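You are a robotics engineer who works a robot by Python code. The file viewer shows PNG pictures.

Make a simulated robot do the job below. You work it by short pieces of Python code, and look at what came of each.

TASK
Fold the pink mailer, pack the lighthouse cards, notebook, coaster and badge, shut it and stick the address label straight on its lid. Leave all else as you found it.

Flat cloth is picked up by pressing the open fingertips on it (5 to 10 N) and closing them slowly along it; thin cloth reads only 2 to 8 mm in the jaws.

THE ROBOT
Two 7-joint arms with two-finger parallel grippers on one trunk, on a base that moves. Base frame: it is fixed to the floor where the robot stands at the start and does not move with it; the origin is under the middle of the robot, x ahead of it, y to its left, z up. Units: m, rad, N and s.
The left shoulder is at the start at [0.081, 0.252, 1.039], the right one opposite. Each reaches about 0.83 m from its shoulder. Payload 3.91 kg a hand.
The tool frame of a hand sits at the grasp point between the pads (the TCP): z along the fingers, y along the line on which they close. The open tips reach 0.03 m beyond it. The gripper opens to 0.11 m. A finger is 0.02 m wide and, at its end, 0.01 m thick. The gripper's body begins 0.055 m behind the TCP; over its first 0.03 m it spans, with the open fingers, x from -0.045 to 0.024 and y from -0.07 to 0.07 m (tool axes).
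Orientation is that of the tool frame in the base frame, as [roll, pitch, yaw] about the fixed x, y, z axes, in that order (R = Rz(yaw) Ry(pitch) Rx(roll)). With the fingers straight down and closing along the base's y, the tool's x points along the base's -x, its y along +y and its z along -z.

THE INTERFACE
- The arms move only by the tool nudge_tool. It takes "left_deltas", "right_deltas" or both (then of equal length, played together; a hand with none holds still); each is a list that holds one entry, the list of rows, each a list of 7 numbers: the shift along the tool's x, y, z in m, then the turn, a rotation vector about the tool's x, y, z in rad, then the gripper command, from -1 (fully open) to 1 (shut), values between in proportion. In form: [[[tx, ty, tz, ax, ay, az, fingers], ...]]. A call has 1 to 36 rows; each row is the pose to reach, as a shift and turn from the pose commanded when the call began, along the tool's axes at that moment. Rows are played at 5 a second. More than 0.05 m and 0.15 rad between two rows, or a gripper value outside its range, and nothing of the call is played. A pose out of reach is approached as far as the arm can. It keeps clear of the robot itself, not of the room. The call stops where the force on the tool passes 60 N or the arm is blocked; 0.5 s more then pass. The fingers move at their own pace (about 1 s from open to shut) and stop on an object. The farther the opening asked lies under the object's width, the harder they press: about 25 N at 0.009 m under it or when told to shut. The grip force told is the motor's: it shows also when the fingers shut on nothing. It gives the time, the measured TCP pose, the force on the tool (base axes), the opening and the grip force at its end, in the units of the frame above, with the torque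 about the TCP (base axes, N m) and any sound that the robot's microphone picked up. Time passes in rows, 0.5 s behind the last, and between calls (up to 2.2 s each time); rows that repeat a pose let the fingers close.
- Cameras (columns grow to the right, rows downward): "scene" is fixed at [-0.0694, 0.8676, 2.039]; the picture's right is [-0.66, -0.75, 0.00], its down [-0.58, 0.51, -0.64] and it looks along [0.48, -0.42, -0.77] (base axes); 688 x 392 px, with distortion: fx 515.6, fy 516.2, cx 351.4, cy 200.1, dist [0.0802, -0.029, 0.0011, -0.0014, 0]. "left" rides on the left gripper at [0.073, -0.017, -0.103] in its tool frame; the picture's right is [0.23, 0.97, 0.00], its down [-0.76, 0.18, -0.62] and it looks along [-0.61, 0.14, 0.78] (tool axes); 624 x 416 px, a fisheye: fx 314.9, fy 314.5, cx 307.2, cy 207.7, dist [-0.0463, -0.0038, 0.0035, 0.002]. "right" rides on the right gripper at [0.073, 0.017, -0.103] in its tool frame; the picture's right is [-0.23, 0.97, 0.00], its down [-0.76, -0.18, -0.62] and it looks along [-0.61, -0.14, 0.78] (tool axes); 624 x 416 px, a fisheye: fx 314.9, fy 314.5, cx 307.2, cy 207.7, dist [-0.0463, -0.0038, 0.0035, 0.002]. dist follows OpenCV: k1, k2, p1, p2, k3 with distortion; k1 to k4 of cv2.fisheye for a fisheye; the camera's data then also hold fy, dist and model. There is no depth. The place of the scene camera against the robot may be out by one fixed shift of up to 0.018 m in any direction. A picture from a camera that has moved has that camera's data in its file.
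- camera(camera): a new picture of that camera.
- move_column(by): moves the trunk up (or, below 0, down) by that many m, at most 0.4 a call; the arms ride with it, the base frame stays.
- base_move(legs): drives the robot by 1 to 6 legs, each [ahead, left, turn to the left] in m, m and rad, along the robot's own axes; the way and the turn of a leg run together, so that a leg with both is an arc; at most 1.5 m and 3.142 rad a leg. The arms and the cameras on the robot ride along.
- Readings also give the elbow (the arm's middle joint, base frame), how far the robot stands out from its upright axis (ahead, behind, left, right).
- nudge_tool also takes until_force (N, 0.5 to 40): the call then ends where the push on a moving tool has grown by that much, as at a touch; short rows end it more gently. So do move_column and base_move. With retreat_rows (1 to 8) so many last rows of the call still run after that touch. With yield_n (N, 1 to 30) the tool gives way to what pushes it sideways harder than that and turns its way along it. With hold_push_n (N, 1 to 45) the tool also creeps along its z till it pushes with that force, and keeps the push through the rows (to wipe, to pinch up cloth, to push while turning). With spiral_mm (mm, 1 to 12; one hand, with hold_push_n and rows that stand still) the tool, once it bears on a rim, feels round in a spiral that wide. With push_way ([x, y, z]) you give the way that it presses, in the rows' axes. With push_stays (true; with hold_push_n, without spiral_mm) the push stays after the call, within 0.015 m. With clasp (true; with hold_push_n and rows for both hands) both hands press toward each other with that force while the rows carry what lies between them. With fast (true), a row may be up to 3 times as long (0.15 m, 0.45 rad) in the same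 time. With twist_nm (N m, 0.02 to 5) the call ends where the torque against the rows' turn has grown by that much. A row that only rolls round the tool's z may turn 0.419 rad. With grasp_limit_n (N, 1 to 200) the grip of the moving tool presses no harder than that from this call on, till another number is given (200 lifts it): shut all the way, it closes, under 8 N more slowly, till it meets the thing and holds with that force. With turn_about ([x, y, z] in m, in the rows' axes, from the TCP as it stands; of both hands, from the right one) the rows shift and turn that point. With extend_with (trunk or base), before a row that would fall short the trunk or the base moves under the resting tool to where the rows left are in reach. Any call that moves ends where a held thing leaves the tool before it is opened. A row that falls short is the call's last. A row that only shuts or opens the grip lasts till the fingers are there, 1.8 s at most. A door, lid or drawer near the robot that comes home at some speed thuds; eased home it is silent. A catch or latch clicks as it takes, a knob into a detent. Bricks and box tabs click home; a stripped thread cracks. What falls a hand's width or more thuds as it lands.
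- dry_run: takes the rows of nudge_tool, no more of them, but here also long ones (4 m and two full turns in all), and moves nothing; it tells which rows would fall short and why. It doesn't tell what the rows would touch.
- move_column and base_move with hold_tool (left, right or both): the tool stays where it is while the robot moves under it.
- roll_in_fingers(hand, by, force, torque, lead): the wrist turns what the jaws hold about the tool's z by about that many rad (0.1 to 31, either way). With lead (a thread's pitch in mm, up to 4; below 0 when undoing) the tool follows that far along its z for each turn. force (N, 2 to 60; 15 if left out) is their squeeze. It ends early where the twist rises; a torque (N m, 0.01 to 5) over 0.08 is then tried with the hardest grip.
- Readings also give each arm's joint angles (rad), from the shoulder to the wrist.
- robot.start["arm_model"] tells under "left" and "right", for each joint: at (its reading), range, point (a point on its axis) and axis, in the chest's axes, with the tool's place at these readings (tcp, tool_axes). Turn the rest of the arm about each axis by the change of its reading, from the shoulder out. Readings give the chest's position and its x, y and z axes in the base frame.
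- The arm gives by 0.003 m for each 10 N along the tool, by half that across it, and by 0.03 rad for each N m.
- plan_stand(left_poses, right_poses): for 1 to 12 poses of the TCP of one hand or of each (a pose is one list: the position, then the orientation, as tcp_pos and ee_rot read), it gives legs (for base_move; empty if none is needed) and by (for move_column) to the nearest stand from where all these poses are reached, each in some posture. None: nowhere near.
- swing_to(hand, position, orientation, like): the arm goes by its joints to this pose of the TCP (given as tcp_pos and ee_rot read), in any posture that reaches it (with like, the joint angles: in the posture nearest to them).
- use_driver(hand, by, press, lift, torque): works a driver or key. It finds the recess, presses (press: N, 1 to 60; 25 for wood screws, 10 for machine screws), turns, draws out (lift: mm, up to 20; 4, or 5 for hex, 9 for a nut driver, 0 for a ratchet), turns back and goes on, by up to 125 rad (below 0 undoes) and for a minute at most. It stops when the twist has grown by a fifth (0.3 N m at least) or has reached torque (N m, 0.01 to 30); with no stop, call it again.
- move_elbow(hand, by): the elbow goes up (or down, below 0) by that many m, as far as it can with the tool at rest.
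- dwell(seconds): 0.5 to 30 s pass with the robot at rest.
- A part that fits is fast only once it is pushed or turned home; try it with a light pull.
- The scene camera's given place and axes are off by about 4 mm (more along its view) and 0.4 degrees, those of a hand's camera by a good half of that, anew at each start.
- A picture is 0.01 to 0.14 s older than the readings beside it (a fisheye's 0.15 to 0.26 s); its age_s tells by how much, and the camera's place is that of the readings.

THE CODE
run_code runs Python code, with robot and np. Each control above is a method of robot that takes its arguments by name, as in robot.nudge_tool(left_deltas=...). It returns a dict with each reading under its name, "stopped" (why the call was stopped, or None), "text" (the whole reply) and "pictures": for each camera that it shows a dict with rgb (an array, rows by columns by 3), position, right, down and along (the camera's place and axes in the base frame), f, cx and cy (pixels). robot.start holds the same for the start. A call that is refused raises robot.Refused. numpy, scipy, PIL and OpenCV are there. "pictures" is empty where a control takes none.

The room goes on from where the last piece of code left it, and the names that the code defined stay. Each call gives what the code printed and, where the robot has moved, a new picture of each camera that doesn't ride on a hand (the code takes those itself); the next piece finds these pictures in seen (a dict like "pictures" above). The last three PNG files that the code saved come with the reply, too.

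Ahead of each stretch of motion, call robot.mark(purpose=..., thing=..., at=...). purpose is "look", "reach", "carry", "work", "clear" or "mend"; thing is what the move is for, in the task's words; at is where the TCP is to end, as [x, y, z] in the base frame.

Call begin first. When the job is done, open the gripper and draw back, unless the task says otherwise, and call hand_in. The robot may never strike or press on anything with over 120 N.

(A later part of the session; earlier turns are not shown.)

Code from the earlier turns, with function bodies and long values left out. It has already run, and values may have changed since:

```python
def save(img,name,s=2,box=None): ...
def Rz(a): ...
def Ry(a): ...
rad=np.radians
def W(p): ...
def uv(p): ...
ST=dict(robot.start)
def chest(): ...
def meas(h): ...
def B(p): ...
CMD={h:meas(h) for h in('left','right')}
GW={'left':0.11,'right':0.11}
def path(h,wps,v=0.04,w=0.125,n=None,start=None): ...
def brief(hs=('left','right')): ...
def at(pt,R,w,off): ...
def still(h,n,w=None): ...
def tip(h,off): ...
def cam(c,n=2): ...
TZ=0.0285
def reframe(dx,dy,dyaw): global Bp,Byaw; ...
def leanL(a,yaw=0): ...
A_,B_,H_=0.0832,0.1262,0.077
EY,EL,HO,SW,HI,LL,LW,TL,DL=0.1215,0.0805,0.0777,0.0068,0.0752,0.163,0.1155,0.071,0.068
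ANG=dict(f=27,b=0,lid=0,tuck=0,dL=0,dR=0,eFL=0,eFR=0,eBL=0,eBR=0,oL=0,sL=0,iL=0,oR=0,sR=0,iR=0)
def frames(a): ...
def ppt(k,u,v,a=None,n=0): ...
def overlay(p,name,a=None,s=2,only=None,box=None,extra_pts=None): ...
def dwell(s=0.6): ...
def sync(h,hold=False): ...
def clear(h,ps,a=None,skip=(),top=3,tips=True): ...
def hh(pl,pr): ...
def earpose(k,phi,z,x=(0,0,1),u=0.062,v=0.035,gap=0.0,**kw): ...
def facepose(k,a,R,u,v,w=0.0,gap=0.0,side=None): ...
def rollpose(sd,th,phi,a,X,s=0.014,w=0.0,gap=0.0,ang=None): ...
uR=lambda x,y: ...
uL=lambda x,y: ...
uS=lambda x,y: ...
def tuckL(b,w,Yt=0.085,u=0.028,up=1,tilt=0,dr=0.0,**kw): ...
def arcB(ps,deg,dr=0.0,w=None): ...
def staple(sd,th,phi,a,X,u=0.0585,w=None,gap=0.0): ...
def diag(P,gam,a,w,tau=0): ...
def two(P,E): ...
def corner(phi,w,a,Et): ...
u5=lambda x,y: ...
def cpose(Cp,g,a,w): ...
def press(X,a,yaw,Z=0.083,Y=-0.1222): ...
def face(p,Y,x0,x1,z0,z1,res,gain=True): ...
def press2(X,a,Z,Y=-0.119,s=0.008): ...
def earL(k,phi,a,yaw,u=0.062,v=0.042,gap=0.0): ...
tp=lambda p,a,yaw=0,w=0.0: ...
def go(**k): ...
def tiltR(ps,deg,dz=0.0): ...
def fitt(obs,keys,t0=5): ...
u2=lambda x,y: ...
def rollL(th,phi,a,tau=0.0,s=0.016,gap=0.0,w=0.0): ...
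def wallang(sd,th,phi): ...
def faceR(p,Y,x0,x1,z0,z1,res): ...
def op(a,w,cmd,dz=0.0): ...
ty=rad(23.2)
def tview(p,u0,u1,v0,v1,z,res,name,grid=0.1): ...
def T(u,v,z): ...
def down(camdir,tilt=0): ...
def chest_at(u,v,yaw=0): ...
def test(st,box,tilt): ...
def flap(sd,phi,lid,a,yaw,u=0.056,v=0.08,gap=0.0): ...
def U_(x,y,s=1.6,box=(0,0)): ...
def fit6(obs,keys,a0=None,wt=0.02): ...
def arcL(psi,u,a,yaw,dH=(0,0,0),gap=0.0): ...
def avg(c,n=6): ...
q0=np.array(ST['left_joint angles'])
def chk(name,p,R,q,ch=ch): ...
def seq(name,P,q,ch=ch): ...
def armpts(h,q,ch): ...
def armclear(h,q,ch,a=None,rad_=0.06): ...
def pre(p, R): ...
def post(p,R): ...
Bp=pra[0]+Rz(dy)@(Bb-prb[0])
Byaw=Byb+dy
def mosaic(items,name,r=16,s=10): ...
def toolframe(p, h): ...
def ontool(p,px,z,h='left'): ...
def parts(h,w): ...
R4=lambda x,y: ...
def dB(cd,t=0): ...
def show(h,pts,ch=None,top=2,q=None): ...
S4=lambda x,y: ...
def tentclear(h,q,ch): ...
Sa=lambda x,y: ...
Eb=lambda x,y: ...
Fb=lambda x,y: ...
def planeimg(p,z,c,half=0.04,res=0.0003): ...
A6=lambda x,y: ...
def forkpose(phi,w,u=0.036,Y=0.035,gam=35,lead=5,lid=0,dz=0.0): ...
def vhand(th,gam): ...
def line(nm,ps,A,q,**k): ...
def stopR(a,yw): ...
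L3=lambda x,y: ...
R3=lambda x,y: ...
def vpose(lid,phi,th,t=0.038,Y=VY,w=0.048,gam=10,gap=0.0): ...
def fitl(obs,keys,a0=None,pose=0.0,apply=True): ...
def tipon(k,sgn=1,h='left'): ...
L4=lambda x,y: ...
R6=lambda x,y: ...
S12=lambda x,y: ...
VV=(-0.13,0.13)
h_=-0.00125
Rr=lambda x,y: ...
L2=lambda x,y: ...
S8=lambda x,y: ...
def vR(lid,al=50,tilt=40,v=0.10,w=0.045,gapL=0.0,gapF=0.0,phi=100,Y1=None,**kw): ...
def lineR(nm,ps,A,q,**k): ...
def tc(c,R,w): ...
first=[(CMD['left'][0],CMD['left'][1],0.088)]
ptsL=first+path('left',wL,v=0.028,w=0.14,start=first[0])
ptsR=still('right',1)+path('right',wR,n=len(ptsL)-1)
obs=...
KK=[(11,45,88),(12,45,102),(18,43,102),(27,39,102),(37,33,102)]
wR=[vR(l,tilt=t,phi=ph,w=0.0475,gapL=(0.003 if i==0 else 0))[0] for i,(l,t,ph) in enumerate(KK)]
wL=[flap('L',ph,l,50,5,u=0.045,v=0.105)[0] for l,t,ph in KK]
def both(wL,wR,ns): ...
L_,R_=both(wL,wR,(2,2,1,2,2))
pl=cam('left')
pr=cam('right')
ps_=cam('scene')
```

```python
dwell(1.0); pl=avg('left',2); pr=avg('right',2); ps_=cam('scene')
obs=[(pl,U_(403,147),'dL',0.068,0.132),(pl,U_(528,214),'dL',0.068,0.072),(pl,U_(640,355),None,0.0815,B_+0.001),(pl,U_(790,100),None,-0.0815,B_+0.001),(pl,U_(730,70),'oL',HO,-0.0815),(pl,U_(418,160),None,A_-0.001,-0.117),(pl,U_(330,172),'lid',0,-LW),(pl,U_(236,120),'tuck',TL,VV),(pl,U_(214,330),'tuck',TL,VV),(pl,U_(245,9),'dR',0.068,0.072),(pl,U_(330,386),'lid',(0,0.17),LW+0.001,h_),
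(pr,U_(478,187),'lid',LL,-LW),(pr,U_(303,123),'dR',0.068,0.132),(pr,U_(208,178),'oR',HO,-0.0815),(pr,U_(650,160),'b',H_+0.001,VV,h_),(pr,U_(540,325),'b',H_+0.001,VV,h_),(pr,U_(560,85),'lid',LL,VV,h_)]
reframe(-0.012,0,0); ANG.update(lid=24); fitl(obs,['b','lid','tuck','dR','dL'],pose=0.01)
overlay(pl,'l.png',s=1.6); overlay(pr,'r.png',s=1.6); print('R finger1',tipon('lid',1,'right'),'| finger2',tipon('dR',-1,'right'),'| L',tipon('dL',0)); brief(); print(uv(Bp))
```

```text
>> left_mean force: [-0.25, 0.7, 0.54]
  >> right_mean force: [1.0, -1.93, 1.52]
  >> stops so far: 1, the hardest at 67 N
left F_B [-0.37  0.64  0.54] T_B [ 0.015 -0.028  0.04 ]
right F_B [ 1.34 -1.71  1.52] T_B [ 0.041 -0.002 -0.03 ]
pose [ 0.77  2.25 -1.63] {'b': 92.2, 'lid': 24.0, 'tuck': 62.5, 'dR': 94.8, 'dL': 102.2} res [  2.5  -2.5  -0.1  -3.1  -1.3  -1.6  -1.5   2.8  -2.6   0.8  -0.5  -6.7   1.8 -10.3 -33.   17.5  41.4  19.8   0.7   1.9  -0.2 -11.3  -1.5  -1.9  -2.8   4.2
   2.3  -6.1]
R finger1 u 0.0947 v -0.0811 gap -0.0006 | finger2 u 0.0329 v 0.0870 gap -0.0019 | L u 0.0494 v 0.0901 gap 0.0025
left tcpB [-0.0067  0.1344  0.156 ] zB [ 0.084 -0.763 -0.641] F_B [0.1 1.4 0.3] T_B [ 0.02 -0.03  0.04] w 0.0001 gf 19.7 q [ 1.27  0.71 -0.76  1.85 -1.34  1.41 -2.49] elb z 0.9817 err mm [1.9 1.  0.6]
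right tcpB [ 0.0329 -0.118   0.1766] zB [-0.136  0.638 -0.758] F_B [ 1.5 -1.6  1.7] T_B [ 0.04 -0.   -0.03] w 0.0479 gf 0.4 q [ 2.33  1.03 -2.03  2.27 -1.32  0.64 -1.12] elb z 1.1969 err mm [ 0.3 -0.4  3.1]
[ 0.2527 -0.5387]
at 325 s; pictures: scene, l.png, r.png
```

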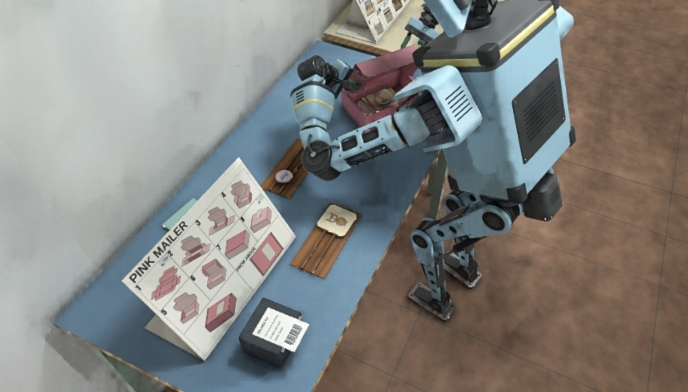

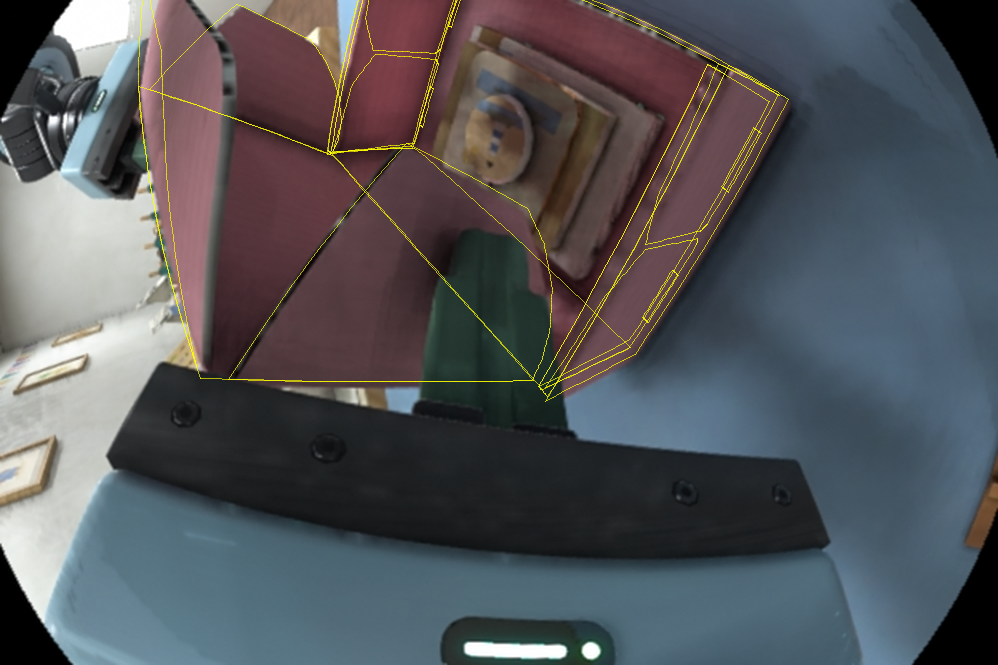

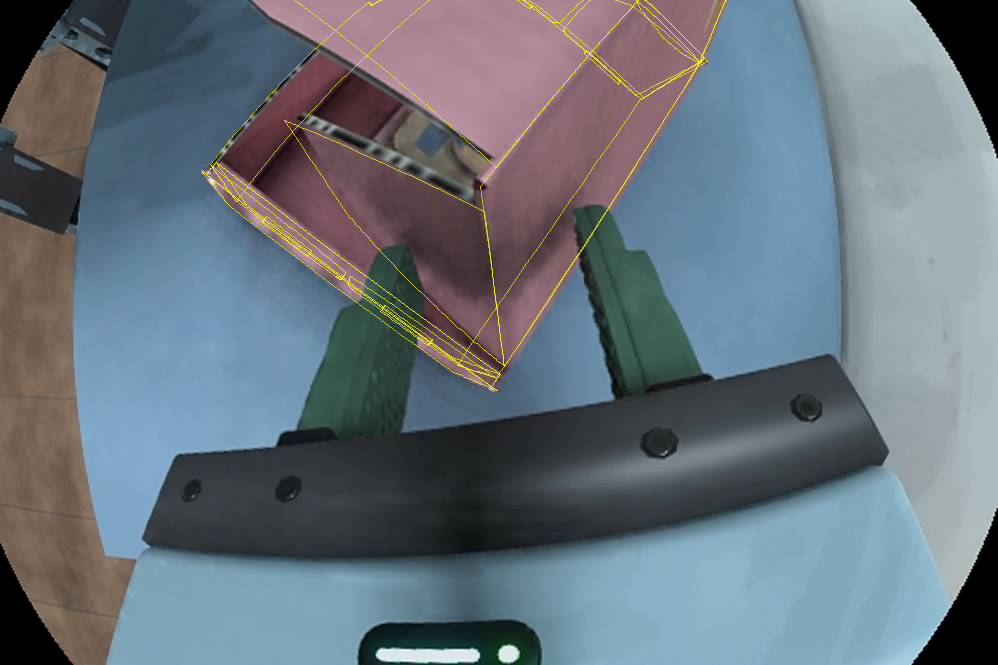

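```python
obs[9]=(pl,U_(245,9),'dR',0.068,0.132); ANG['tuck']=80
fitl(obs,['b','lid','tuck','dR','dL'],pose=0.01)
print('R finger1',tipon('lid',1,'right'),'| finger2',tipon('dR',-1,'right'),'| L',tipon('dL',0))
tot=ANG['b']+ANG['lid']; ANG['b']=90; sync('right')
KK=[(tot-90+7,33,101,0.094),(tot-90+15,28,100,0.092),(49,22,99,0.090)]
wR=[vR(l,tilt=t,phi=ph,w=0.0475,v=v)[0] for l,t,ph,v in KK]
wL=[flap('L',ph+1,l,50,5,u=0.047,v=0.10)[0] for l,t,ph,v in KK]
for a,b,k in zip(wL,wR,KK):
    A=dict(ANG,lid=k[0],dL=k[2],dR=k[2]); line('L',a,A,np.array(ST['left_joint angles']),skip=('dL',)); lineR('R',b,A,np.array(ST['right_joint angles']),skip=('lid','dR'))
L_,R_=both(wL,wR,(2,2,2))
r=go(left=L_+[L_[-1]],right=R_); ANG.update(lid=49,dL=100,dR=99)
pl=cam('left'); pr=cam('right'); ps_=cam('scene'); overlay(pl,'l.png',s=1.6); overlay(pr,'r.png',s=1.6); overlay(ps_,'s.png',s=6,box=(325,0,465,140))
```

```text
pose [0.59 1.07 0.45] {'b': 89.1, 'lid': 29.5, 'tuck': 57.1, 'dR': 97.4, 'dL': 106.9} res [  4.9  -4.2  -3.5  -2.2   0.2  -0.6  -0.8   2.7  -1.7   0.6  -0.1  -5.1   1.6  -5.5 -33.   17.3   0.   -0.5   0.1  -0.5  -1.4  -0.9  -1.1   0.   -2.1  -0.8
  -4.6  -2.9]
R finger1 u 0.0968 v -0.0825 gap -0.0012 | finger2 u 0.0339 v 0.0910 gap 0.0009 | L u 0.0485 v 0.0940 gap 0.0046
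L [-0.016  0.135  0.151] fin-/lid 24 tip-/lid 29 body/lid 30 forearm/lid 117 [ 1.25  0.73 -0.76  1.87 -1.34  1.41 -2.51] 
R [ 0.021 -0.117  0.169] body/tuck 36 fin+/tuck 43 fin-/tuck 45 tip-/sR 48 forearm/lid 109 [ 2.34  1.02 -2.05  2.31 -1.41  0.61 -1.03] 
L [-0.022  0.136  0.137] fin-/lid 22 tip-/lid 28 body/lid 31 forearm/lid 117 [ 1.21  0.74 -0.76  1.88 -1.35  1.39 -2.53] 
R [ 0.012 -0.118  0.157] tip-/sR 35 tip-/oR 35 tip-/iR 35 body/tuck 43 forearm/lid 114 [ 2.31  1.04 -2.09  2.36 -1.58  0.53 -1.  ] 
L [-0.025  0.137  0.127] fin-/lid 21 tip+/sL 22 tip+/iL 22 forearm/lid 118 [ 1.19  0.75 -0.76  1.88 -1.36  1.38 -2.55] 
R [ 0.009 -0.119  0.147] tip-/sR 24 tip-/iR 24 tip-/oR 24 fin-/oR 37 forearm/lid 120 [ 2.26  1.06 -2.09  2.35 -1.56  0.47 -1.14] 
  >> left joints allow a turn about the tool's z of: [0.349, -5.76]
  >> right joints allow a turn about the tool's z of: [4.014, -1.92]
  >> stops so far: 1, the hardest at 67 N
t 326.7 stopped None
left tcpB [-0.0248  0.1379  0.1277] zB [ 0.064 -0.765 -0.641] F_B [ 0.3 -0.   0. ] T_B [-0.02  0.02 -0.01] w 0.0001 gf 19.8 q [ 1.19  0.75 -0.76  1.88 -1.35  1.39 -2.56] elb z 0.9763 err mm [0.6 1.2 0.7]
right tcpB [ 0.0086 -0.1189  0.1467] zB [-0.103  0.715 -0.692] F_B [ 1.3 -1.7  1.1] T_B [ 0.01  0.03 -0.02] w 0.0479 gf 0.9 q [ 2.25  1.07 -2.09  2.36 -1.59  0.47 -1.11] elb z 1.1751 err mm [-0.1 -0.  -0.1]
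at 327 s; pictures: scene, l.png, r.png, s.png
```

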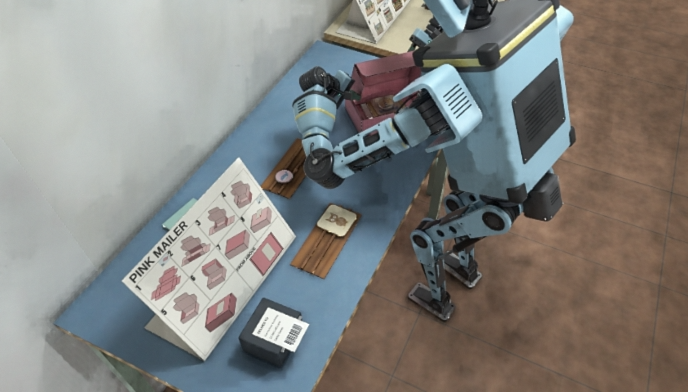

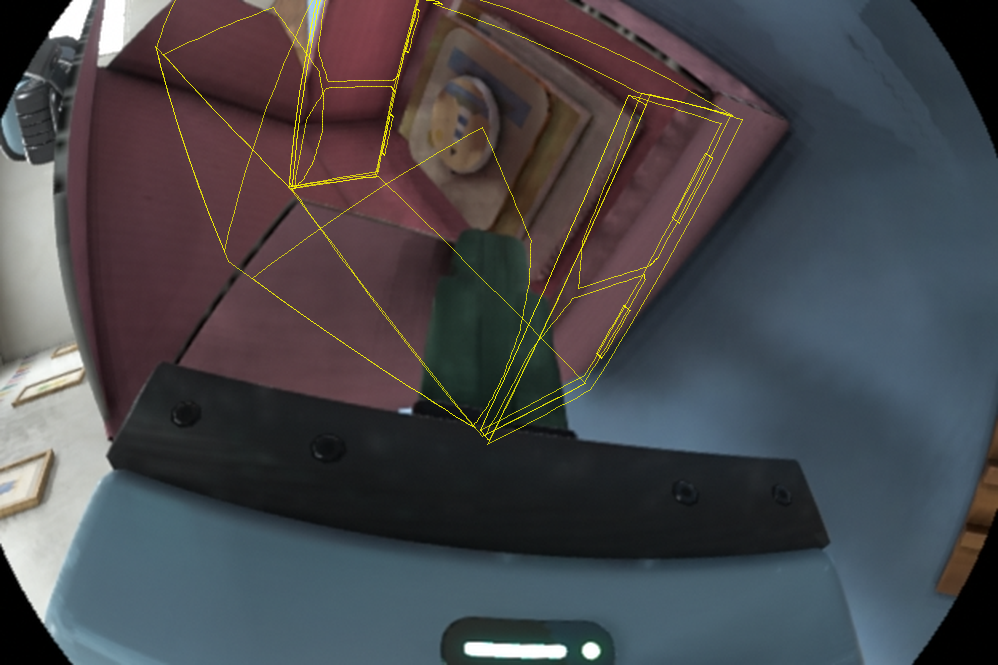

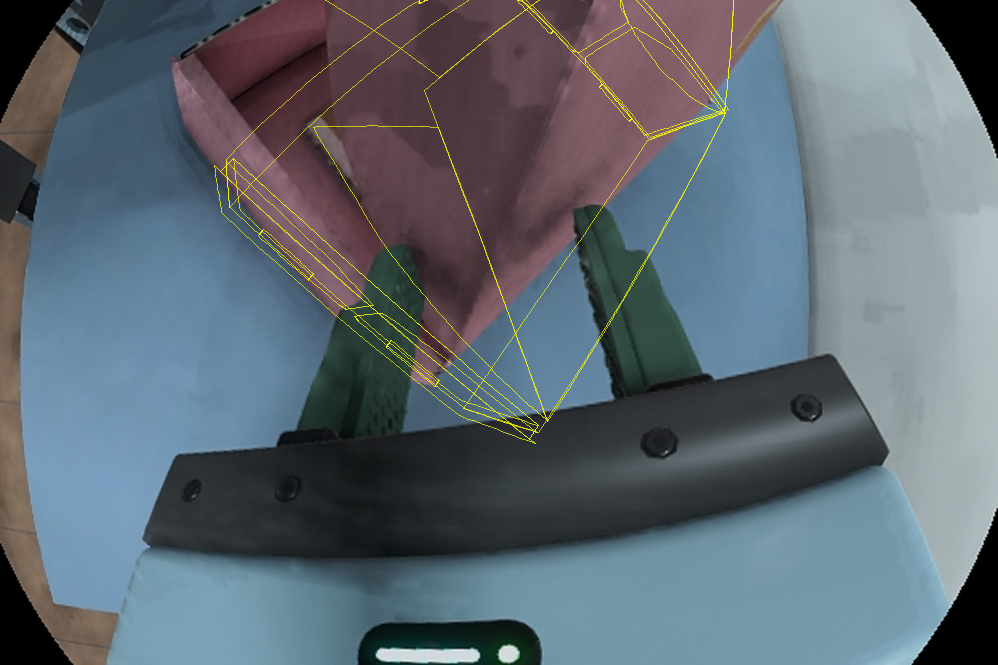

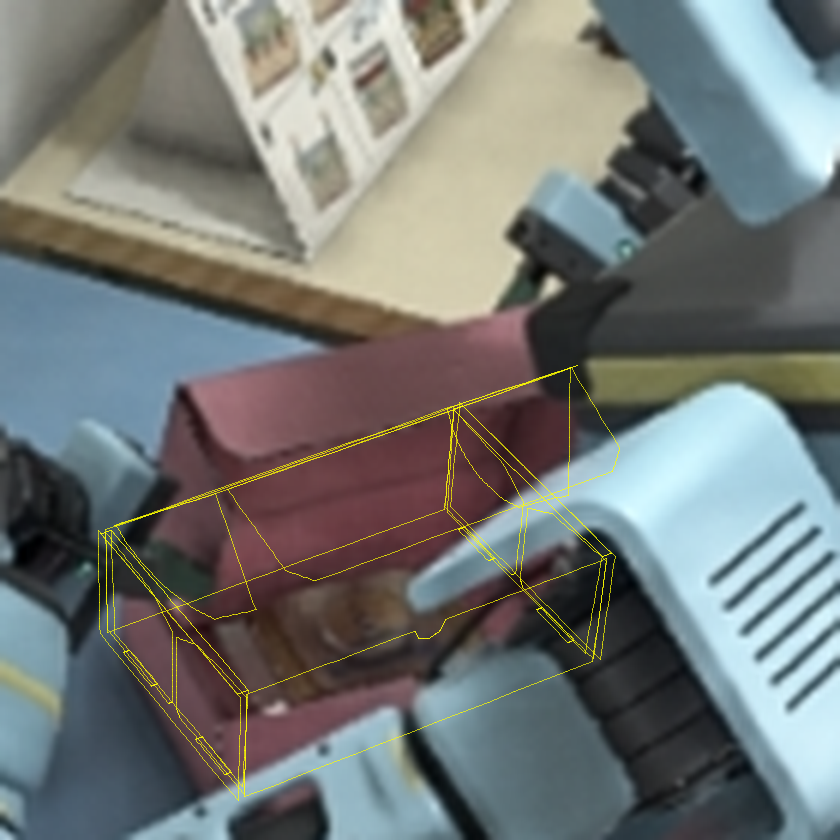

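```python
obs=[(pl,U_(297,201),'dL',0.068,0.132),(pl,U_(790,122),None,-0.0815,B_+0.001),(pl,U_(722,92),'oL',HO,-0.0815),(pl,U_(590,350),None,(-0.09,0.09),B_+0.001),(pl,U_(392,122),None,A_-0.001,-0.117),(pl,U_(290,120),'lid',0,-LW),(pl,U_(100,68),'lid',LL,-LW),(pl,U_(110,440),'lid',LL,LW),(pl,U_(395,410),'lid',(0,0.17),LW+0.001,h_),(pl,U_(60,200),'tuck',TL,VV),
(pr,U_(172,62),'oR',HO,-0.0815),(pr,U_(436,386),'oR',HO,0.0815),(pr,U_(700,90),'b',H_+0.001,VV,h_),(pr,U_(510,305),'b',H_+0.001,VV,h_),(pr,U_(333,130),'dR',0.068,(0.06,0.14)),(pr,U_(530,175),'lid',(0,0.17),-LW-0.001,h_),
(ps_,U_(178,385,6,(325,0)),'lid',LL,LW),(ps_,U_(400,337,6,(325,0)),'lid',LL,VV),(ps_,U_(300,445,6,(325,0)),'tuck',TL,VV),(ps_,U_(500,398,6,(325,0)),'tuck',TL,VV)]
reframe(-0.035,0,-6); ANG.update(lid=22,tuck=70,b=88); fitl(obs,['b','lid','tuck','dR','dL'],pose=0.01)
overlay(pl,'l.png',s=1.6); overlay(pr,'r.png',s=1.6); overlay(ps_,'s.png',s=6,box=(325,0,465,140))
print('R finger1',tipon('lid',1,'right'),'| finger2',tipon('dR',-1,'right'),'| L',tipon('dL',0)); brief(); print(uv(Bp),np.degrees(Byaw-ty),[uv(W([i*A_,j*B_,0])).round(2) for i in(-1,1) for j in(-1,1)])
print('shoulders',B(armpts('left',q0,chest())[1]).round(3),B(armpts('right',q0,chest())[1]).round(3),'chest',B(chest()[0]))
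```

```text
pose [ 2.38  6.39 -2.49] {'b': 92.3, 'lid': 22.2, 'tuck': 74.2, 'dR': 96.5, 'dL': 97.9} res [-0.3  0.2 -2.1  0.3 -6.3 -0.5  7.5 -1.6 -1.   5.3  3.5 -5.2 -1.2 -5.2 -2.4 -1.1 -0.4  2.6 -2.3 -0.5 -5.7 -7.7  2.1  0.  -1.2  0.8  1.1  0.8  3.8  3.7]
R finger1 u 0.0654 v -0.0779 gap 0.0023 | finger2 u 0.0220 v 0.0448 gap -0.0006 | L u 0.0671 v 0.0640 gap -0.0014
left tcpB [-0.0124  0.1314  0.1277] zB [ 0.176 -0.747 -0.641] F_B [0.3 0.  0. ] T_B [-0.03  0.01 -0.01] w 0.0001 gf 19.8 q [ 1.19  0.75 -0.76  1.88 -1.35  1.39 -2.56] elb z 0.9763 err mm [0.4 1.3 0.7]
right tcpB [ 0.0586 -0.1177  0.1467] zB [-0.207  0.692 -0.692] F_B [ 1.5 -1.5  1.1] T_B [ 0.01  0.04 -0.02] w 0.0479 gf 0.9 q [ 2.25  1.07 -2.09  2.36 -1.59  0.47 -1.11] elb z 1.1751 err mm [-0.1 -0.  -0.1]
[ 0.2311 -0.5148] -43.49123737678289 [array([ 0.08, -0.55]), array([ 0.26, -0.37]), array([ 0.2 , -0.66]), array([ 0.38, -0.48])]
shoulders [-0.404  0.061  0.346] [-0.164 -0.382  0.346] chest [-0.2998 -0.1691  0.355 ]
at 327 s; pictures: l.png, r.png, s.png
```

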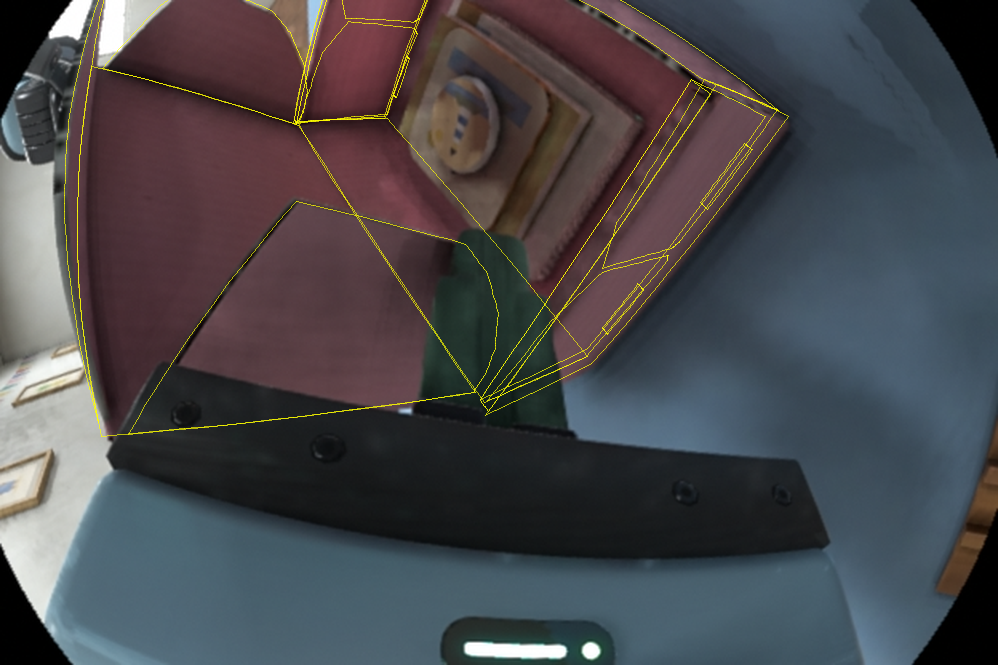

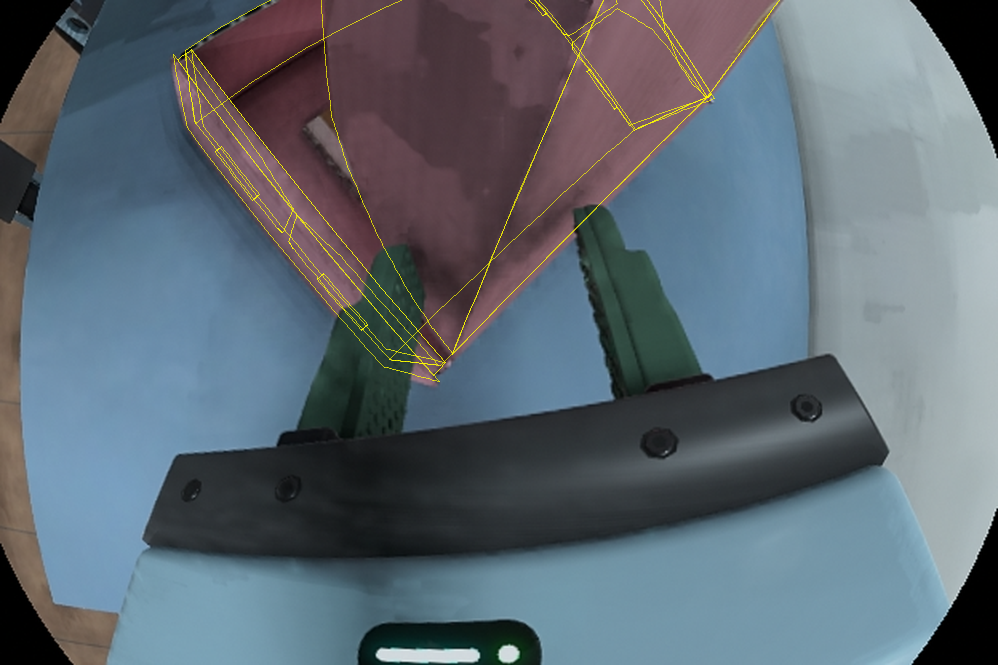

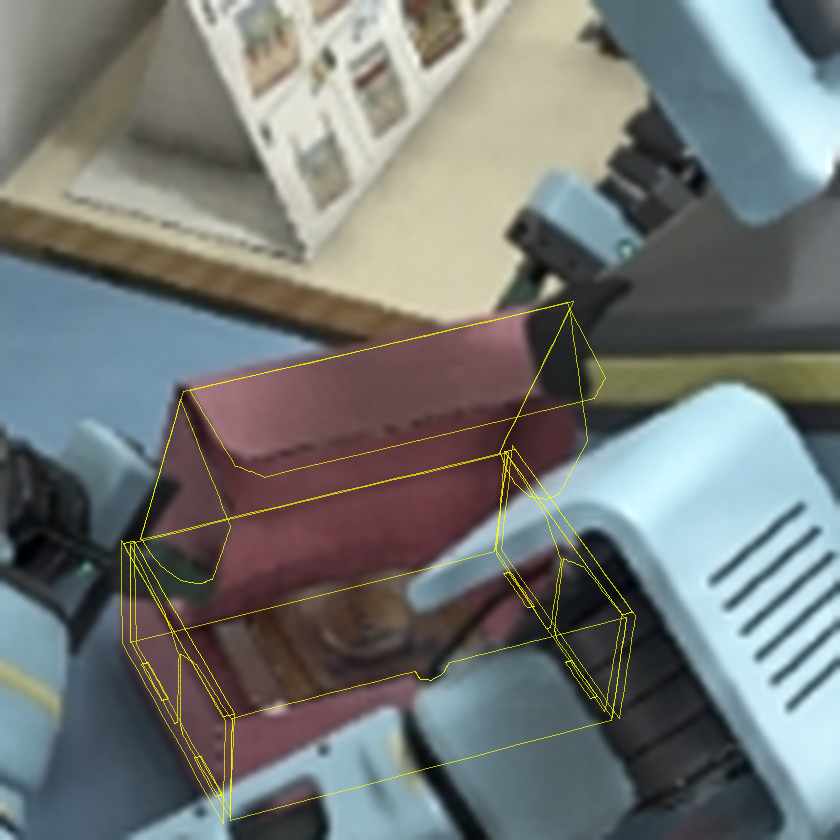

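```python
tot0=ANG['b']+ANG['lid']-1; ANG.update(b=90,lid=tot0-90,tuck=72)
def cornerL(lid,a=52,w=0.06,gap=0.0,gapF=0.0,phi=103,dx=0.0):
    A=dict(ANG,lid=lid,dL=phi); F=frames(A); beta=180-A['b']-lid
    R=Ry(rad(max(beta-45,0)*0.9))@leanL(a); ridge=ppt('lid',LL,0,A)+[dx,0,0.002+gap]
    o2,e2,s2,n2=F['dL']; E2=ridge+w*R[:,1]      # middle of the lower finger's inner tip edge, at Y=0
    Y1=(-(0.00125+gapF+0.0095*abs(n2@R[:,0]))-(E2-o2)@n2)/n2[1]
    c=E2+[0,Y1,0]-o2
    return at(ridge+[0,Y1,0],R,w,[0,-w/2,TZ]),A,(round(Y1,4),round(c@e2,3),round(c@s2,3))
qL=np.array(ST['left_joint angles']); qR=np.array(ST['right_joint angles'])
for lid in (ANG['lid'],34,45,52,60):
    ps,A,inf=cornerL(lid); qL=line('L %d %s'%(lid,inf),ps,A,qL,tips=False); print('     ',clear('left',ps,A,skip=('lid','tuck','dL'),top=2))
for lid,al,tl,v in ((30,50,45,0.075),(38,50,35,0.088),(47,48,28,0.092)):
    ps,A,Y1,sg=vR(lid,al=al,tilt=tl,v=v,w=0.0475,gapL=0.007,phi=101); qR=lineR('R %d'%lid,ps,A,qR,skip=('dR',))
for lid,al,tl,gap in ((54,32,18,0.012),(60,14,10,0.008),(60,12,10,0),(75,10,0,0),(90,10,-8,0)):
    ps,A,Y1,sg=vR(lid,al=al,tilt=tl,v=0.085,w=0.0475 if lid<60 else 0.0,gapL=gap,phi=90,Y1=-0.075 if lid<60 else -0.045); qR=lineR('R %d'%lid,ps,A,qR,skip=('lid',))
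for lid,phi,th in ((60,72,100),(60,103,100),(72,100,100)):
    ps,A=vpose(lid,phi,th,t=0.05,Y=0.02,w=0.0,gam=20); qL=line('Lt %d'%lid,ps,A,qL,skip=('tuck',))
```

```text
L 23 (np.float64(0.0742), np.float64(0.032), np.float64(0.13)) [0.016 0.115 0.225] fin-/tuck 13 fin-/lid 13 fin+/dL 13 forearm/lid 121 [ 1.53  0.5  -0.84  1.54 -1.07  1.8  -2.36] 
      tip+/sL 96 tip+/iL 96
L 34 (np.float64(0.0741), np.float64(0.032), np.float64(0.131)) [-0.009  0.115  0.21 ] fin-/tuck 13 fin-/lid 13 fin+/dL 13 forearm/lid 125 [ 1.43  0.6  -0.79  1.72 -1.12  1.69 -2.46] 
      tip+/sL 81 tip+/iL 81
L 45 (np.float64(0.074), np.float64(0.032), np.float64(0.131)) [-0.032  0.115  0.19 ] fin-/tuck 13 fin-/lid 13 fin+/dL 13 forearm/lid 127 [ 1.31  0.7  -0.73  1.88 -1.18  1.58 -2.58] 
      tip+/sL 62 tip+/iL 62
L 52 (np.float64(0.073), np.float64(0.036), np.float64(0.135)) [-0.045  0.114  0.175] fin-/lid 13 fin-/tuck 13 fin+/dL 13 forearm/lid 126 [ 1.26  0.73 -0.73  1.92 -1.19  1.56 -2.6 ] 
      tip+/sL 47 tip+/iL 47
L 60 (np.float64(0.0719), np.float64(0.04), np.float64(0.14)) [-0.058  0.113  0.156] fin-/tuck 13 fin+/dL 13 fin-/lid 13 forearm/lid 125 [ 1.2   0.76 -0.73  1.96 -1.21  1.53 -2.63] 
      tip+/sL 29 tip+/iL 29
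R 30 [ 0.042 -0.117  0.165] tip+/lid 7 fin+/lid 16 fin-/lid 18 tip-/lid 18 forearm/lid 95 [ 2.35  0.94 -2.02  2.47 -1.85  0.78 -0.3 ] 
R 38 [ 0.026 -0.118  0.166] tip+/lid 7 fin+/lid 18 tip-/lid 18 fin-/lid 18 forearm/lid 110 [ 2.37  0.96 -2.09  2.48 -1.92  0.64 -0.36] ERR 0.013
R 47 [ 0.013 -0.118  0.158] tip+/lid 7 tip-/lid 16 fin-/lid 16 fin+/lid 19 forearm/lid 118 [ 2.4   0.91 -2.19  2.48 -2.05  0.55 -0.38] ERR 0.023
R 54 [ 0.023 -0.113  0.155] tip-/dR 2 fin-/dR 11 tip-/sR 34 tip-/oR 34 forearm/dR 142 [ 2.59  0.79 -2.34  2.4  -1.49  0.48 -0.96] 
R 60 [ 0.024 -0.056  0.157] fin-/dR 51 tip-/dR 57 tip+/dR 66 fin+/dR 67 forearm/lid 160 [ 2.48  0.51 -2.14  2.08 -1.02  0.78 -1.36] 
R 60 [ 0.02  -0.055  0.15 ] fin-/dR 49 tip-/dR 55 tip+/dR 64 fin+/dR 65 forearm/lid 153 [ 2.46  0.48 -2.15  2.07 -1.02  0.8  -1.36] 
R 75 [ 0.009 -0.054  0.129] fin-/dR 49 tip-/dR 55 fin-/iR 62 fin-/sR 62 forearm/lid 156 [ 2.49  0.39 -2.21  2.1  -1.14  0.73 -1.26] 
R 90 [ 0.002 -0.054  0.109] fin-/dR 49 fin-/iR 53 fin-/sR 53 tip-/dR 56 forearm/lid 156 [ 2.55  0.27 -2.3   2.16 -1.33  0.62 -1.08] 
Lt 60 [-0.1    0.03   0.159] fin-/lid 24 tip-/lid 31 fin+/lid 40 forearm/lid 121 [ 1.43  0.64 -1.01  2.45 -1.76  1.65 -0.47] 
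Lt 60 [-0.079  0.03   0.142] fin-/lid 7 body/lid 21 fin+/lid 23 forearm/lid 99 [ 1.41  0.62 -1.04  2.37 -1.81  1.62 -0.53] 
Lt 72 [-0.085  0.03   0.108] tip+/f -1 fin-/lid 0 tip-/f 1 forearm/lid 96 [ 1.33  0.65 -1.09  2.37 -1.91  1.57 -0.57]
at 327 s; pictures: none, as the robot has not moved
```

```python
import inspect
names=['cornerL','vR','vpose','vhand','stopR','facepose','forkpose','clear','line','lineR','go','both','path','play','frames','ppt','overlay','fitl','fitang','fit6','tipon','hand','leanL','leanR','tc','tp','at','bp','show','sync','meas','tip','upd','leg_to','reframe','boxview','tview','hh','flap','holddown','still','shift','unpress','brief','extra','dwell','trace','ik','avg','cam','save','U_','mosaic','down','T','uv','xy']
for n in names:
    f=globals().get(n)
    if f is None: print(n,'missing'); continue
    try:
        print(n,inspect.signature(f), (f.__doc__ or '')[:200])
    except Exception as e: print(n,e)
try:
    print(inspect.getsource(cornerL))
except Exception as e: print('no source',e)
print(ANG,Bp,np.degrees(Byaw))
ps={c:avg(c,3) for c in ['scene','left','right']}
print(type(ps['scene']),ps['scene'].keys())
```

```text
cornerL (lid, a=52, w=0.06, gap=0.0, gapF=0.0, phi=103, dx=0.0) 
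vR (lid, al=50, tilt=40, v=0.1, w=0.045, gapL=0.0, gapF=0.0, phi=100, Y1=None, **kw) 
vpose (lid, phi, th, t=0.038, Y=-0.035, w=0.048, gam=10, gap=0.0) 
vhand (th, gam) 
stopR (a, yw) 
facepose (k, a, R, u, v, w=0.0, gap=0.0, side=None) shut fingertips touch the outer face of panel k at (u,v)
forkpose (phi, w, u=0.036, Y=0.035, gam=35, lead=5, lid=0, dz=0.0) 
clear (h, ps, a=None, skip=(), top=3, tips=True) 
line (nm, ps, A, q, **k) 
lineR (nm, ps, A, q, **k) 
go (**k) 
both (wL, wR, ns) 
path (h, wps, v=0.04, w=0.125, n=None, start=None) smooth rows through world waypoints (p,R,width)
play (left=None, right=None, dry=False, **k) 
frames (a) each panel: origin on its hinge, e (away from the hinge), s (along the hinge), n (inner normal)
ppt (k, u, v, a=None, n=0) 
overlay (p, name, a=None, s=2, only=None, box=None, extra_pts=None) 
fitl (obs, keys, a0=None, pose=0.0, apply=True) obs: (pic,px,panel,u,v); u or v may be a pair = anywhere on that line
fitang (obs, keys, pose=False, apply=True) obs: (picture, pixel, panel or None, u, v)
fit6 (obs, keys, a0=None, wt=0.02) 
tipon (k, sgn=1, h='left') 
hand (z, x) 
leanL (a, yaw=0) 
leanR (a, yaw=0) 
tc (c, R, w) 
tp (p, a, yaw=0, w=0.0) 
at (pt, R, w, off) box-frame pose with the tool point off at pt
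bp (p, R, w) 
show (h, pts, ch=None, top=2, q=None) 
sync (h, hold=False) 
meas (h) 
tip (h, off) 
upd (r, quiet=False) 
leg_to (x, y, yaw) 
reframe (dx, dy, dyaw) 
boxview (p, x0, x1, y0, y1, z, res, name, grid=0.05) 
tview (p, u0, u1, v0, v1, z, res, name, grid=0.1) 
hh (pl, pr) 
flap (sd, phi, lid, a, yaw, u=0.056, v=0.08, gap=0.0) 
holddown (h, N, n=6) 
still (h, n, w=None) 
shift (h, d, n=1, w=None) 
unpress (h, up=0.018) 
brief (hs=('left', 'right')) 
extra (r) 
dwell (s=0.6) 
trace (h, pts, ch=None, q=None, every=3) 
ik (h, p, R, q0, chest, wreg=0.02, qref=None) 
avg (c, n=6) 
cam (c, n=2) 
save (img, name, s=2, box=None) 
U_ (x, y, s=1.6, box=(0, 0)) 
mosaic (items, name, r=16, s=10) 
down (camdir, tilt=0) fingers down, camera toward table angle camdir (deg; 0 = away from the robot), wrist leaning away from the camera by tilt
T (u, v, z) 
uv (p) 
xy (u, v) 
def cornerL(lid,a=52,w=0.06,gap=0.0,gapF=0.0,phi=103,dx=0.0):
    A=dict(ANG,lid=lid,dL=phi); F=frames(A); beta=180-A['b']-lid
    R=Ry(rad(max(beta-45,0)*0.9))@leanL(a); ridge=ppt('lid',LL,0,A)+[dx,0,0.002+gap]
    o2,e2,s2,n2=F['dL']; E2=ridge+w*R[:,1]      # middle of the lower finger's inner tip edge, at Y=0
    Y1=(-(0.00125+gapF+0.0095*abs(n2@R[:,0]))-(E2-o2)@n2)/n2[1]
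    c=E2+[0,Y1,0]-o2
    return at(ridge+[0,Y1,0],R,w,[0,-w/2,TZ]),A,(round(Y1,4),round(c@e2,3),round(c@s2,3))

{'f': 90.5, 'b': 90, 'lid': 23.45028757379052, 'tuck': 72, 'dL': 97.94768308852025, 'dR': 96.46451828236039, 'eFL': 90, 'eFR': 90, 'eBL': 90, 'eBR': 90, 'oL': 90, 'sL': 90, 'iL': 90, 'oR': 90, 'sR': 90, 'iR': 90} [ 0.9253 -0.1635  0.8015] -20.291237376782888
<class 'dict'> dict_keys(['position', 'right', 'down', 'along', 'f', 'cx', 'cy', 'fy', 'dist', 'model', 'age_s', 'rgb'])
at 327 s; pictures: none, as the robot has not moved
```

```python
overlay(ps['scene'],'s.png',s=4,box=(280,60,520,260))
overlay(ps['left'],'l.png',s=1.6); overlay(ps['right'],'r.png',s=1.6)
```

```text
at 327 s; pictures: s.png, l.png, r.png
```

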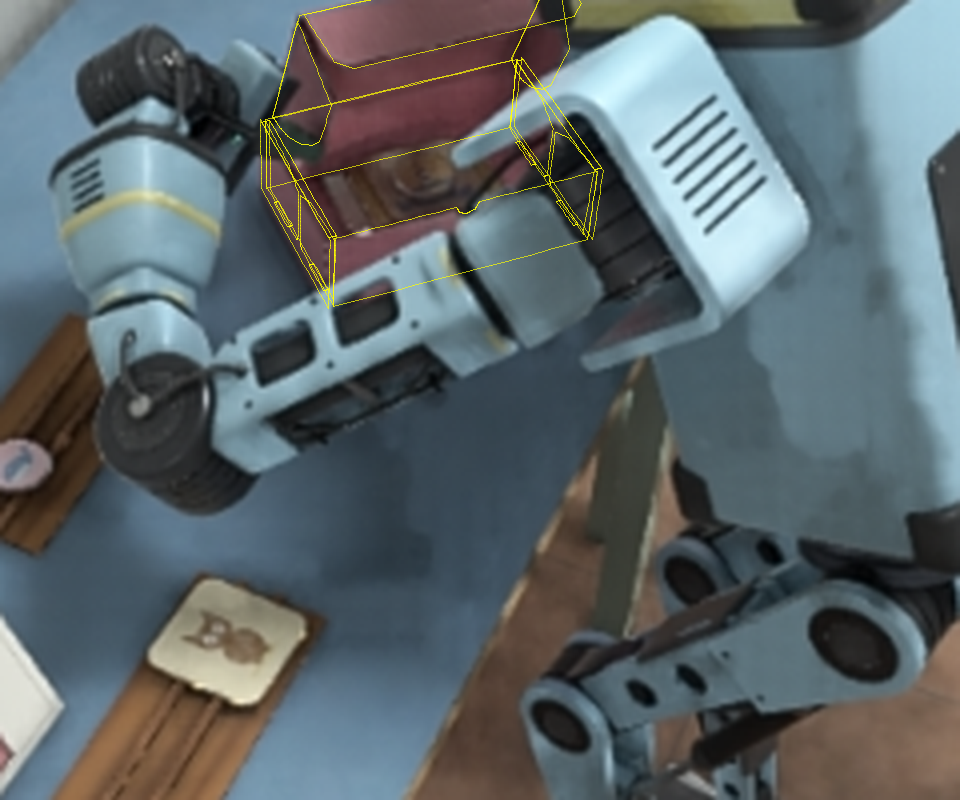

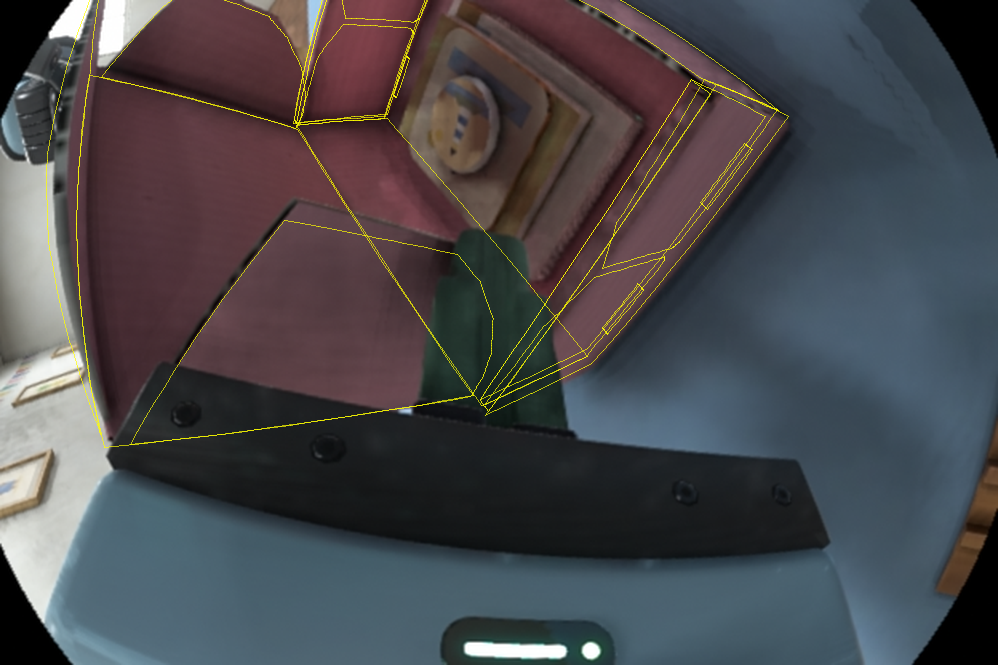

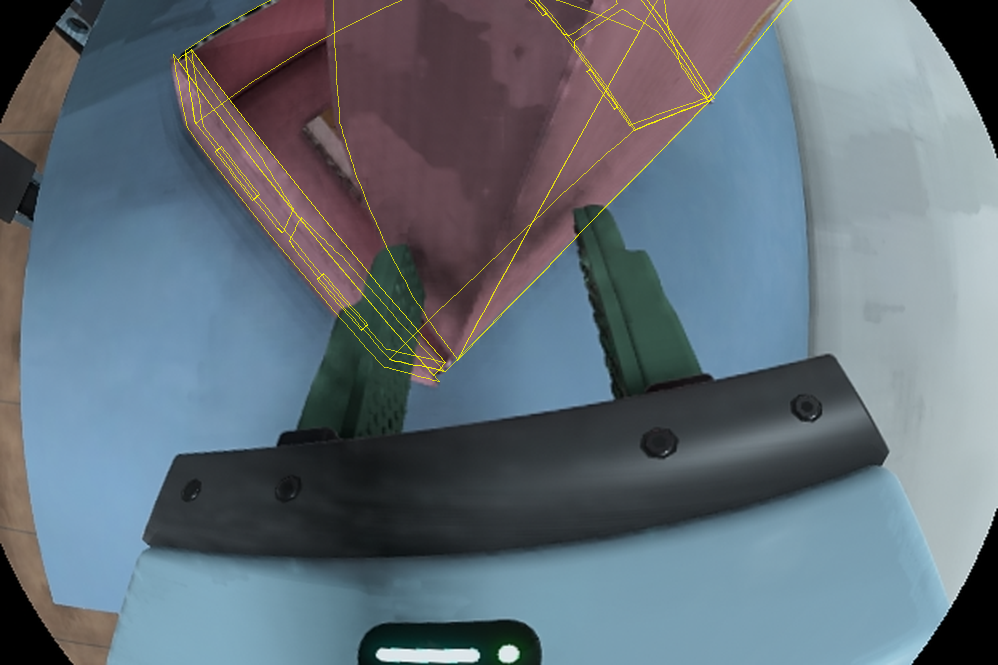

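```python
brief(); print(ST['robot x, y, heading'], ST['time_s'])
```

```text
left tcpB [-0.0124  0.1314  0.1277] zB [ 0.176 -0.747 -0.641] F_B [0.3 0.  0. ] T_B [-0.03  0.01 -0.01] w 0.0001 gf 19.8 q [ 1.19  0.75 -0.76  1.88 -1.35  1.39 -2.56] elb z 0.9763 err mm [0.4 1.3 0.7]
right tcpB [ 0.0586 -0.1177  0.1467] zB [-0.207  0.692 -0.692] F_B [ 1.5 -1.5  1.1] T_B [ 0.01  0.04 -0.02] w 0.0479 gf 0.9 q [ 2.25  1.07 -2.09  2.36 -1.59  0.47 -1.11] elb z 1.1751 err mm [-0.1 -0.  -0.1]
[0.5413, -0.2265, 0.143] 326.7
at 327 s; pictures: none, as the robot has not moved
```

```python
print(chest())
# which vR parameters match the present right hand
pR,RR=meas('right'); Rb=Rz(-Byaw)@RR; print(Rb.round(3))
F=frames(ANG); o,e,s,n=F['lid']; print('tilt',np.degrees(np.arcsin(-Rb[:,2]@e)),'al',np.degrees(np.arctan2(Rb[:,2]@s,Rb[:,2]@n)))
for nm,off in(('f1',[0,0.0475/2+0.0045,TZ]),('f2',[0,-0.0475/2-0.0045,TZ])):
    t=tip('right',off); o2,e2,s2,n2=F['dR']; print(nm,t,'lid v,Y,n',((t-o)@e).round(4),((t-o)@s).round(4),((t-o)@n).round(4),'flap u,v,n',((t-o2)@e2).round(4),((t-o2)@s2).round(4),((t-o2)@n2).round(4))
```

```text
(array([ 0.5855, -0.2182,  1.1565]), array([[ 0.8915, -0.1422,  0.43  ],
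       [ 0.1281,  0.9898,  0.0617],
       [-0.4344,  0.0001,  0.9007]]))
[[-0.89   0.406 -0.207]
 [ 0.161  0.704  0.692]
 [ 0.427  0.582 -0.692]]
tilt 33.527629981109136 al 56.06729864079356
f1 [ 0.0642 -0.0781  0.1434] lid v,Y,n 0.0667 -0.0781 -0.0082 flap u,v,n -0.0039 0.0667 0.0381
f2 [ 0.0412 -0.1178  0.1105] lid v,Y,n 0.0456 -0.1178 0.026 flap u,v,n 0.0255 0.0456 -0.0052
at 327 s; pictures: none, as the robot has not moved
```

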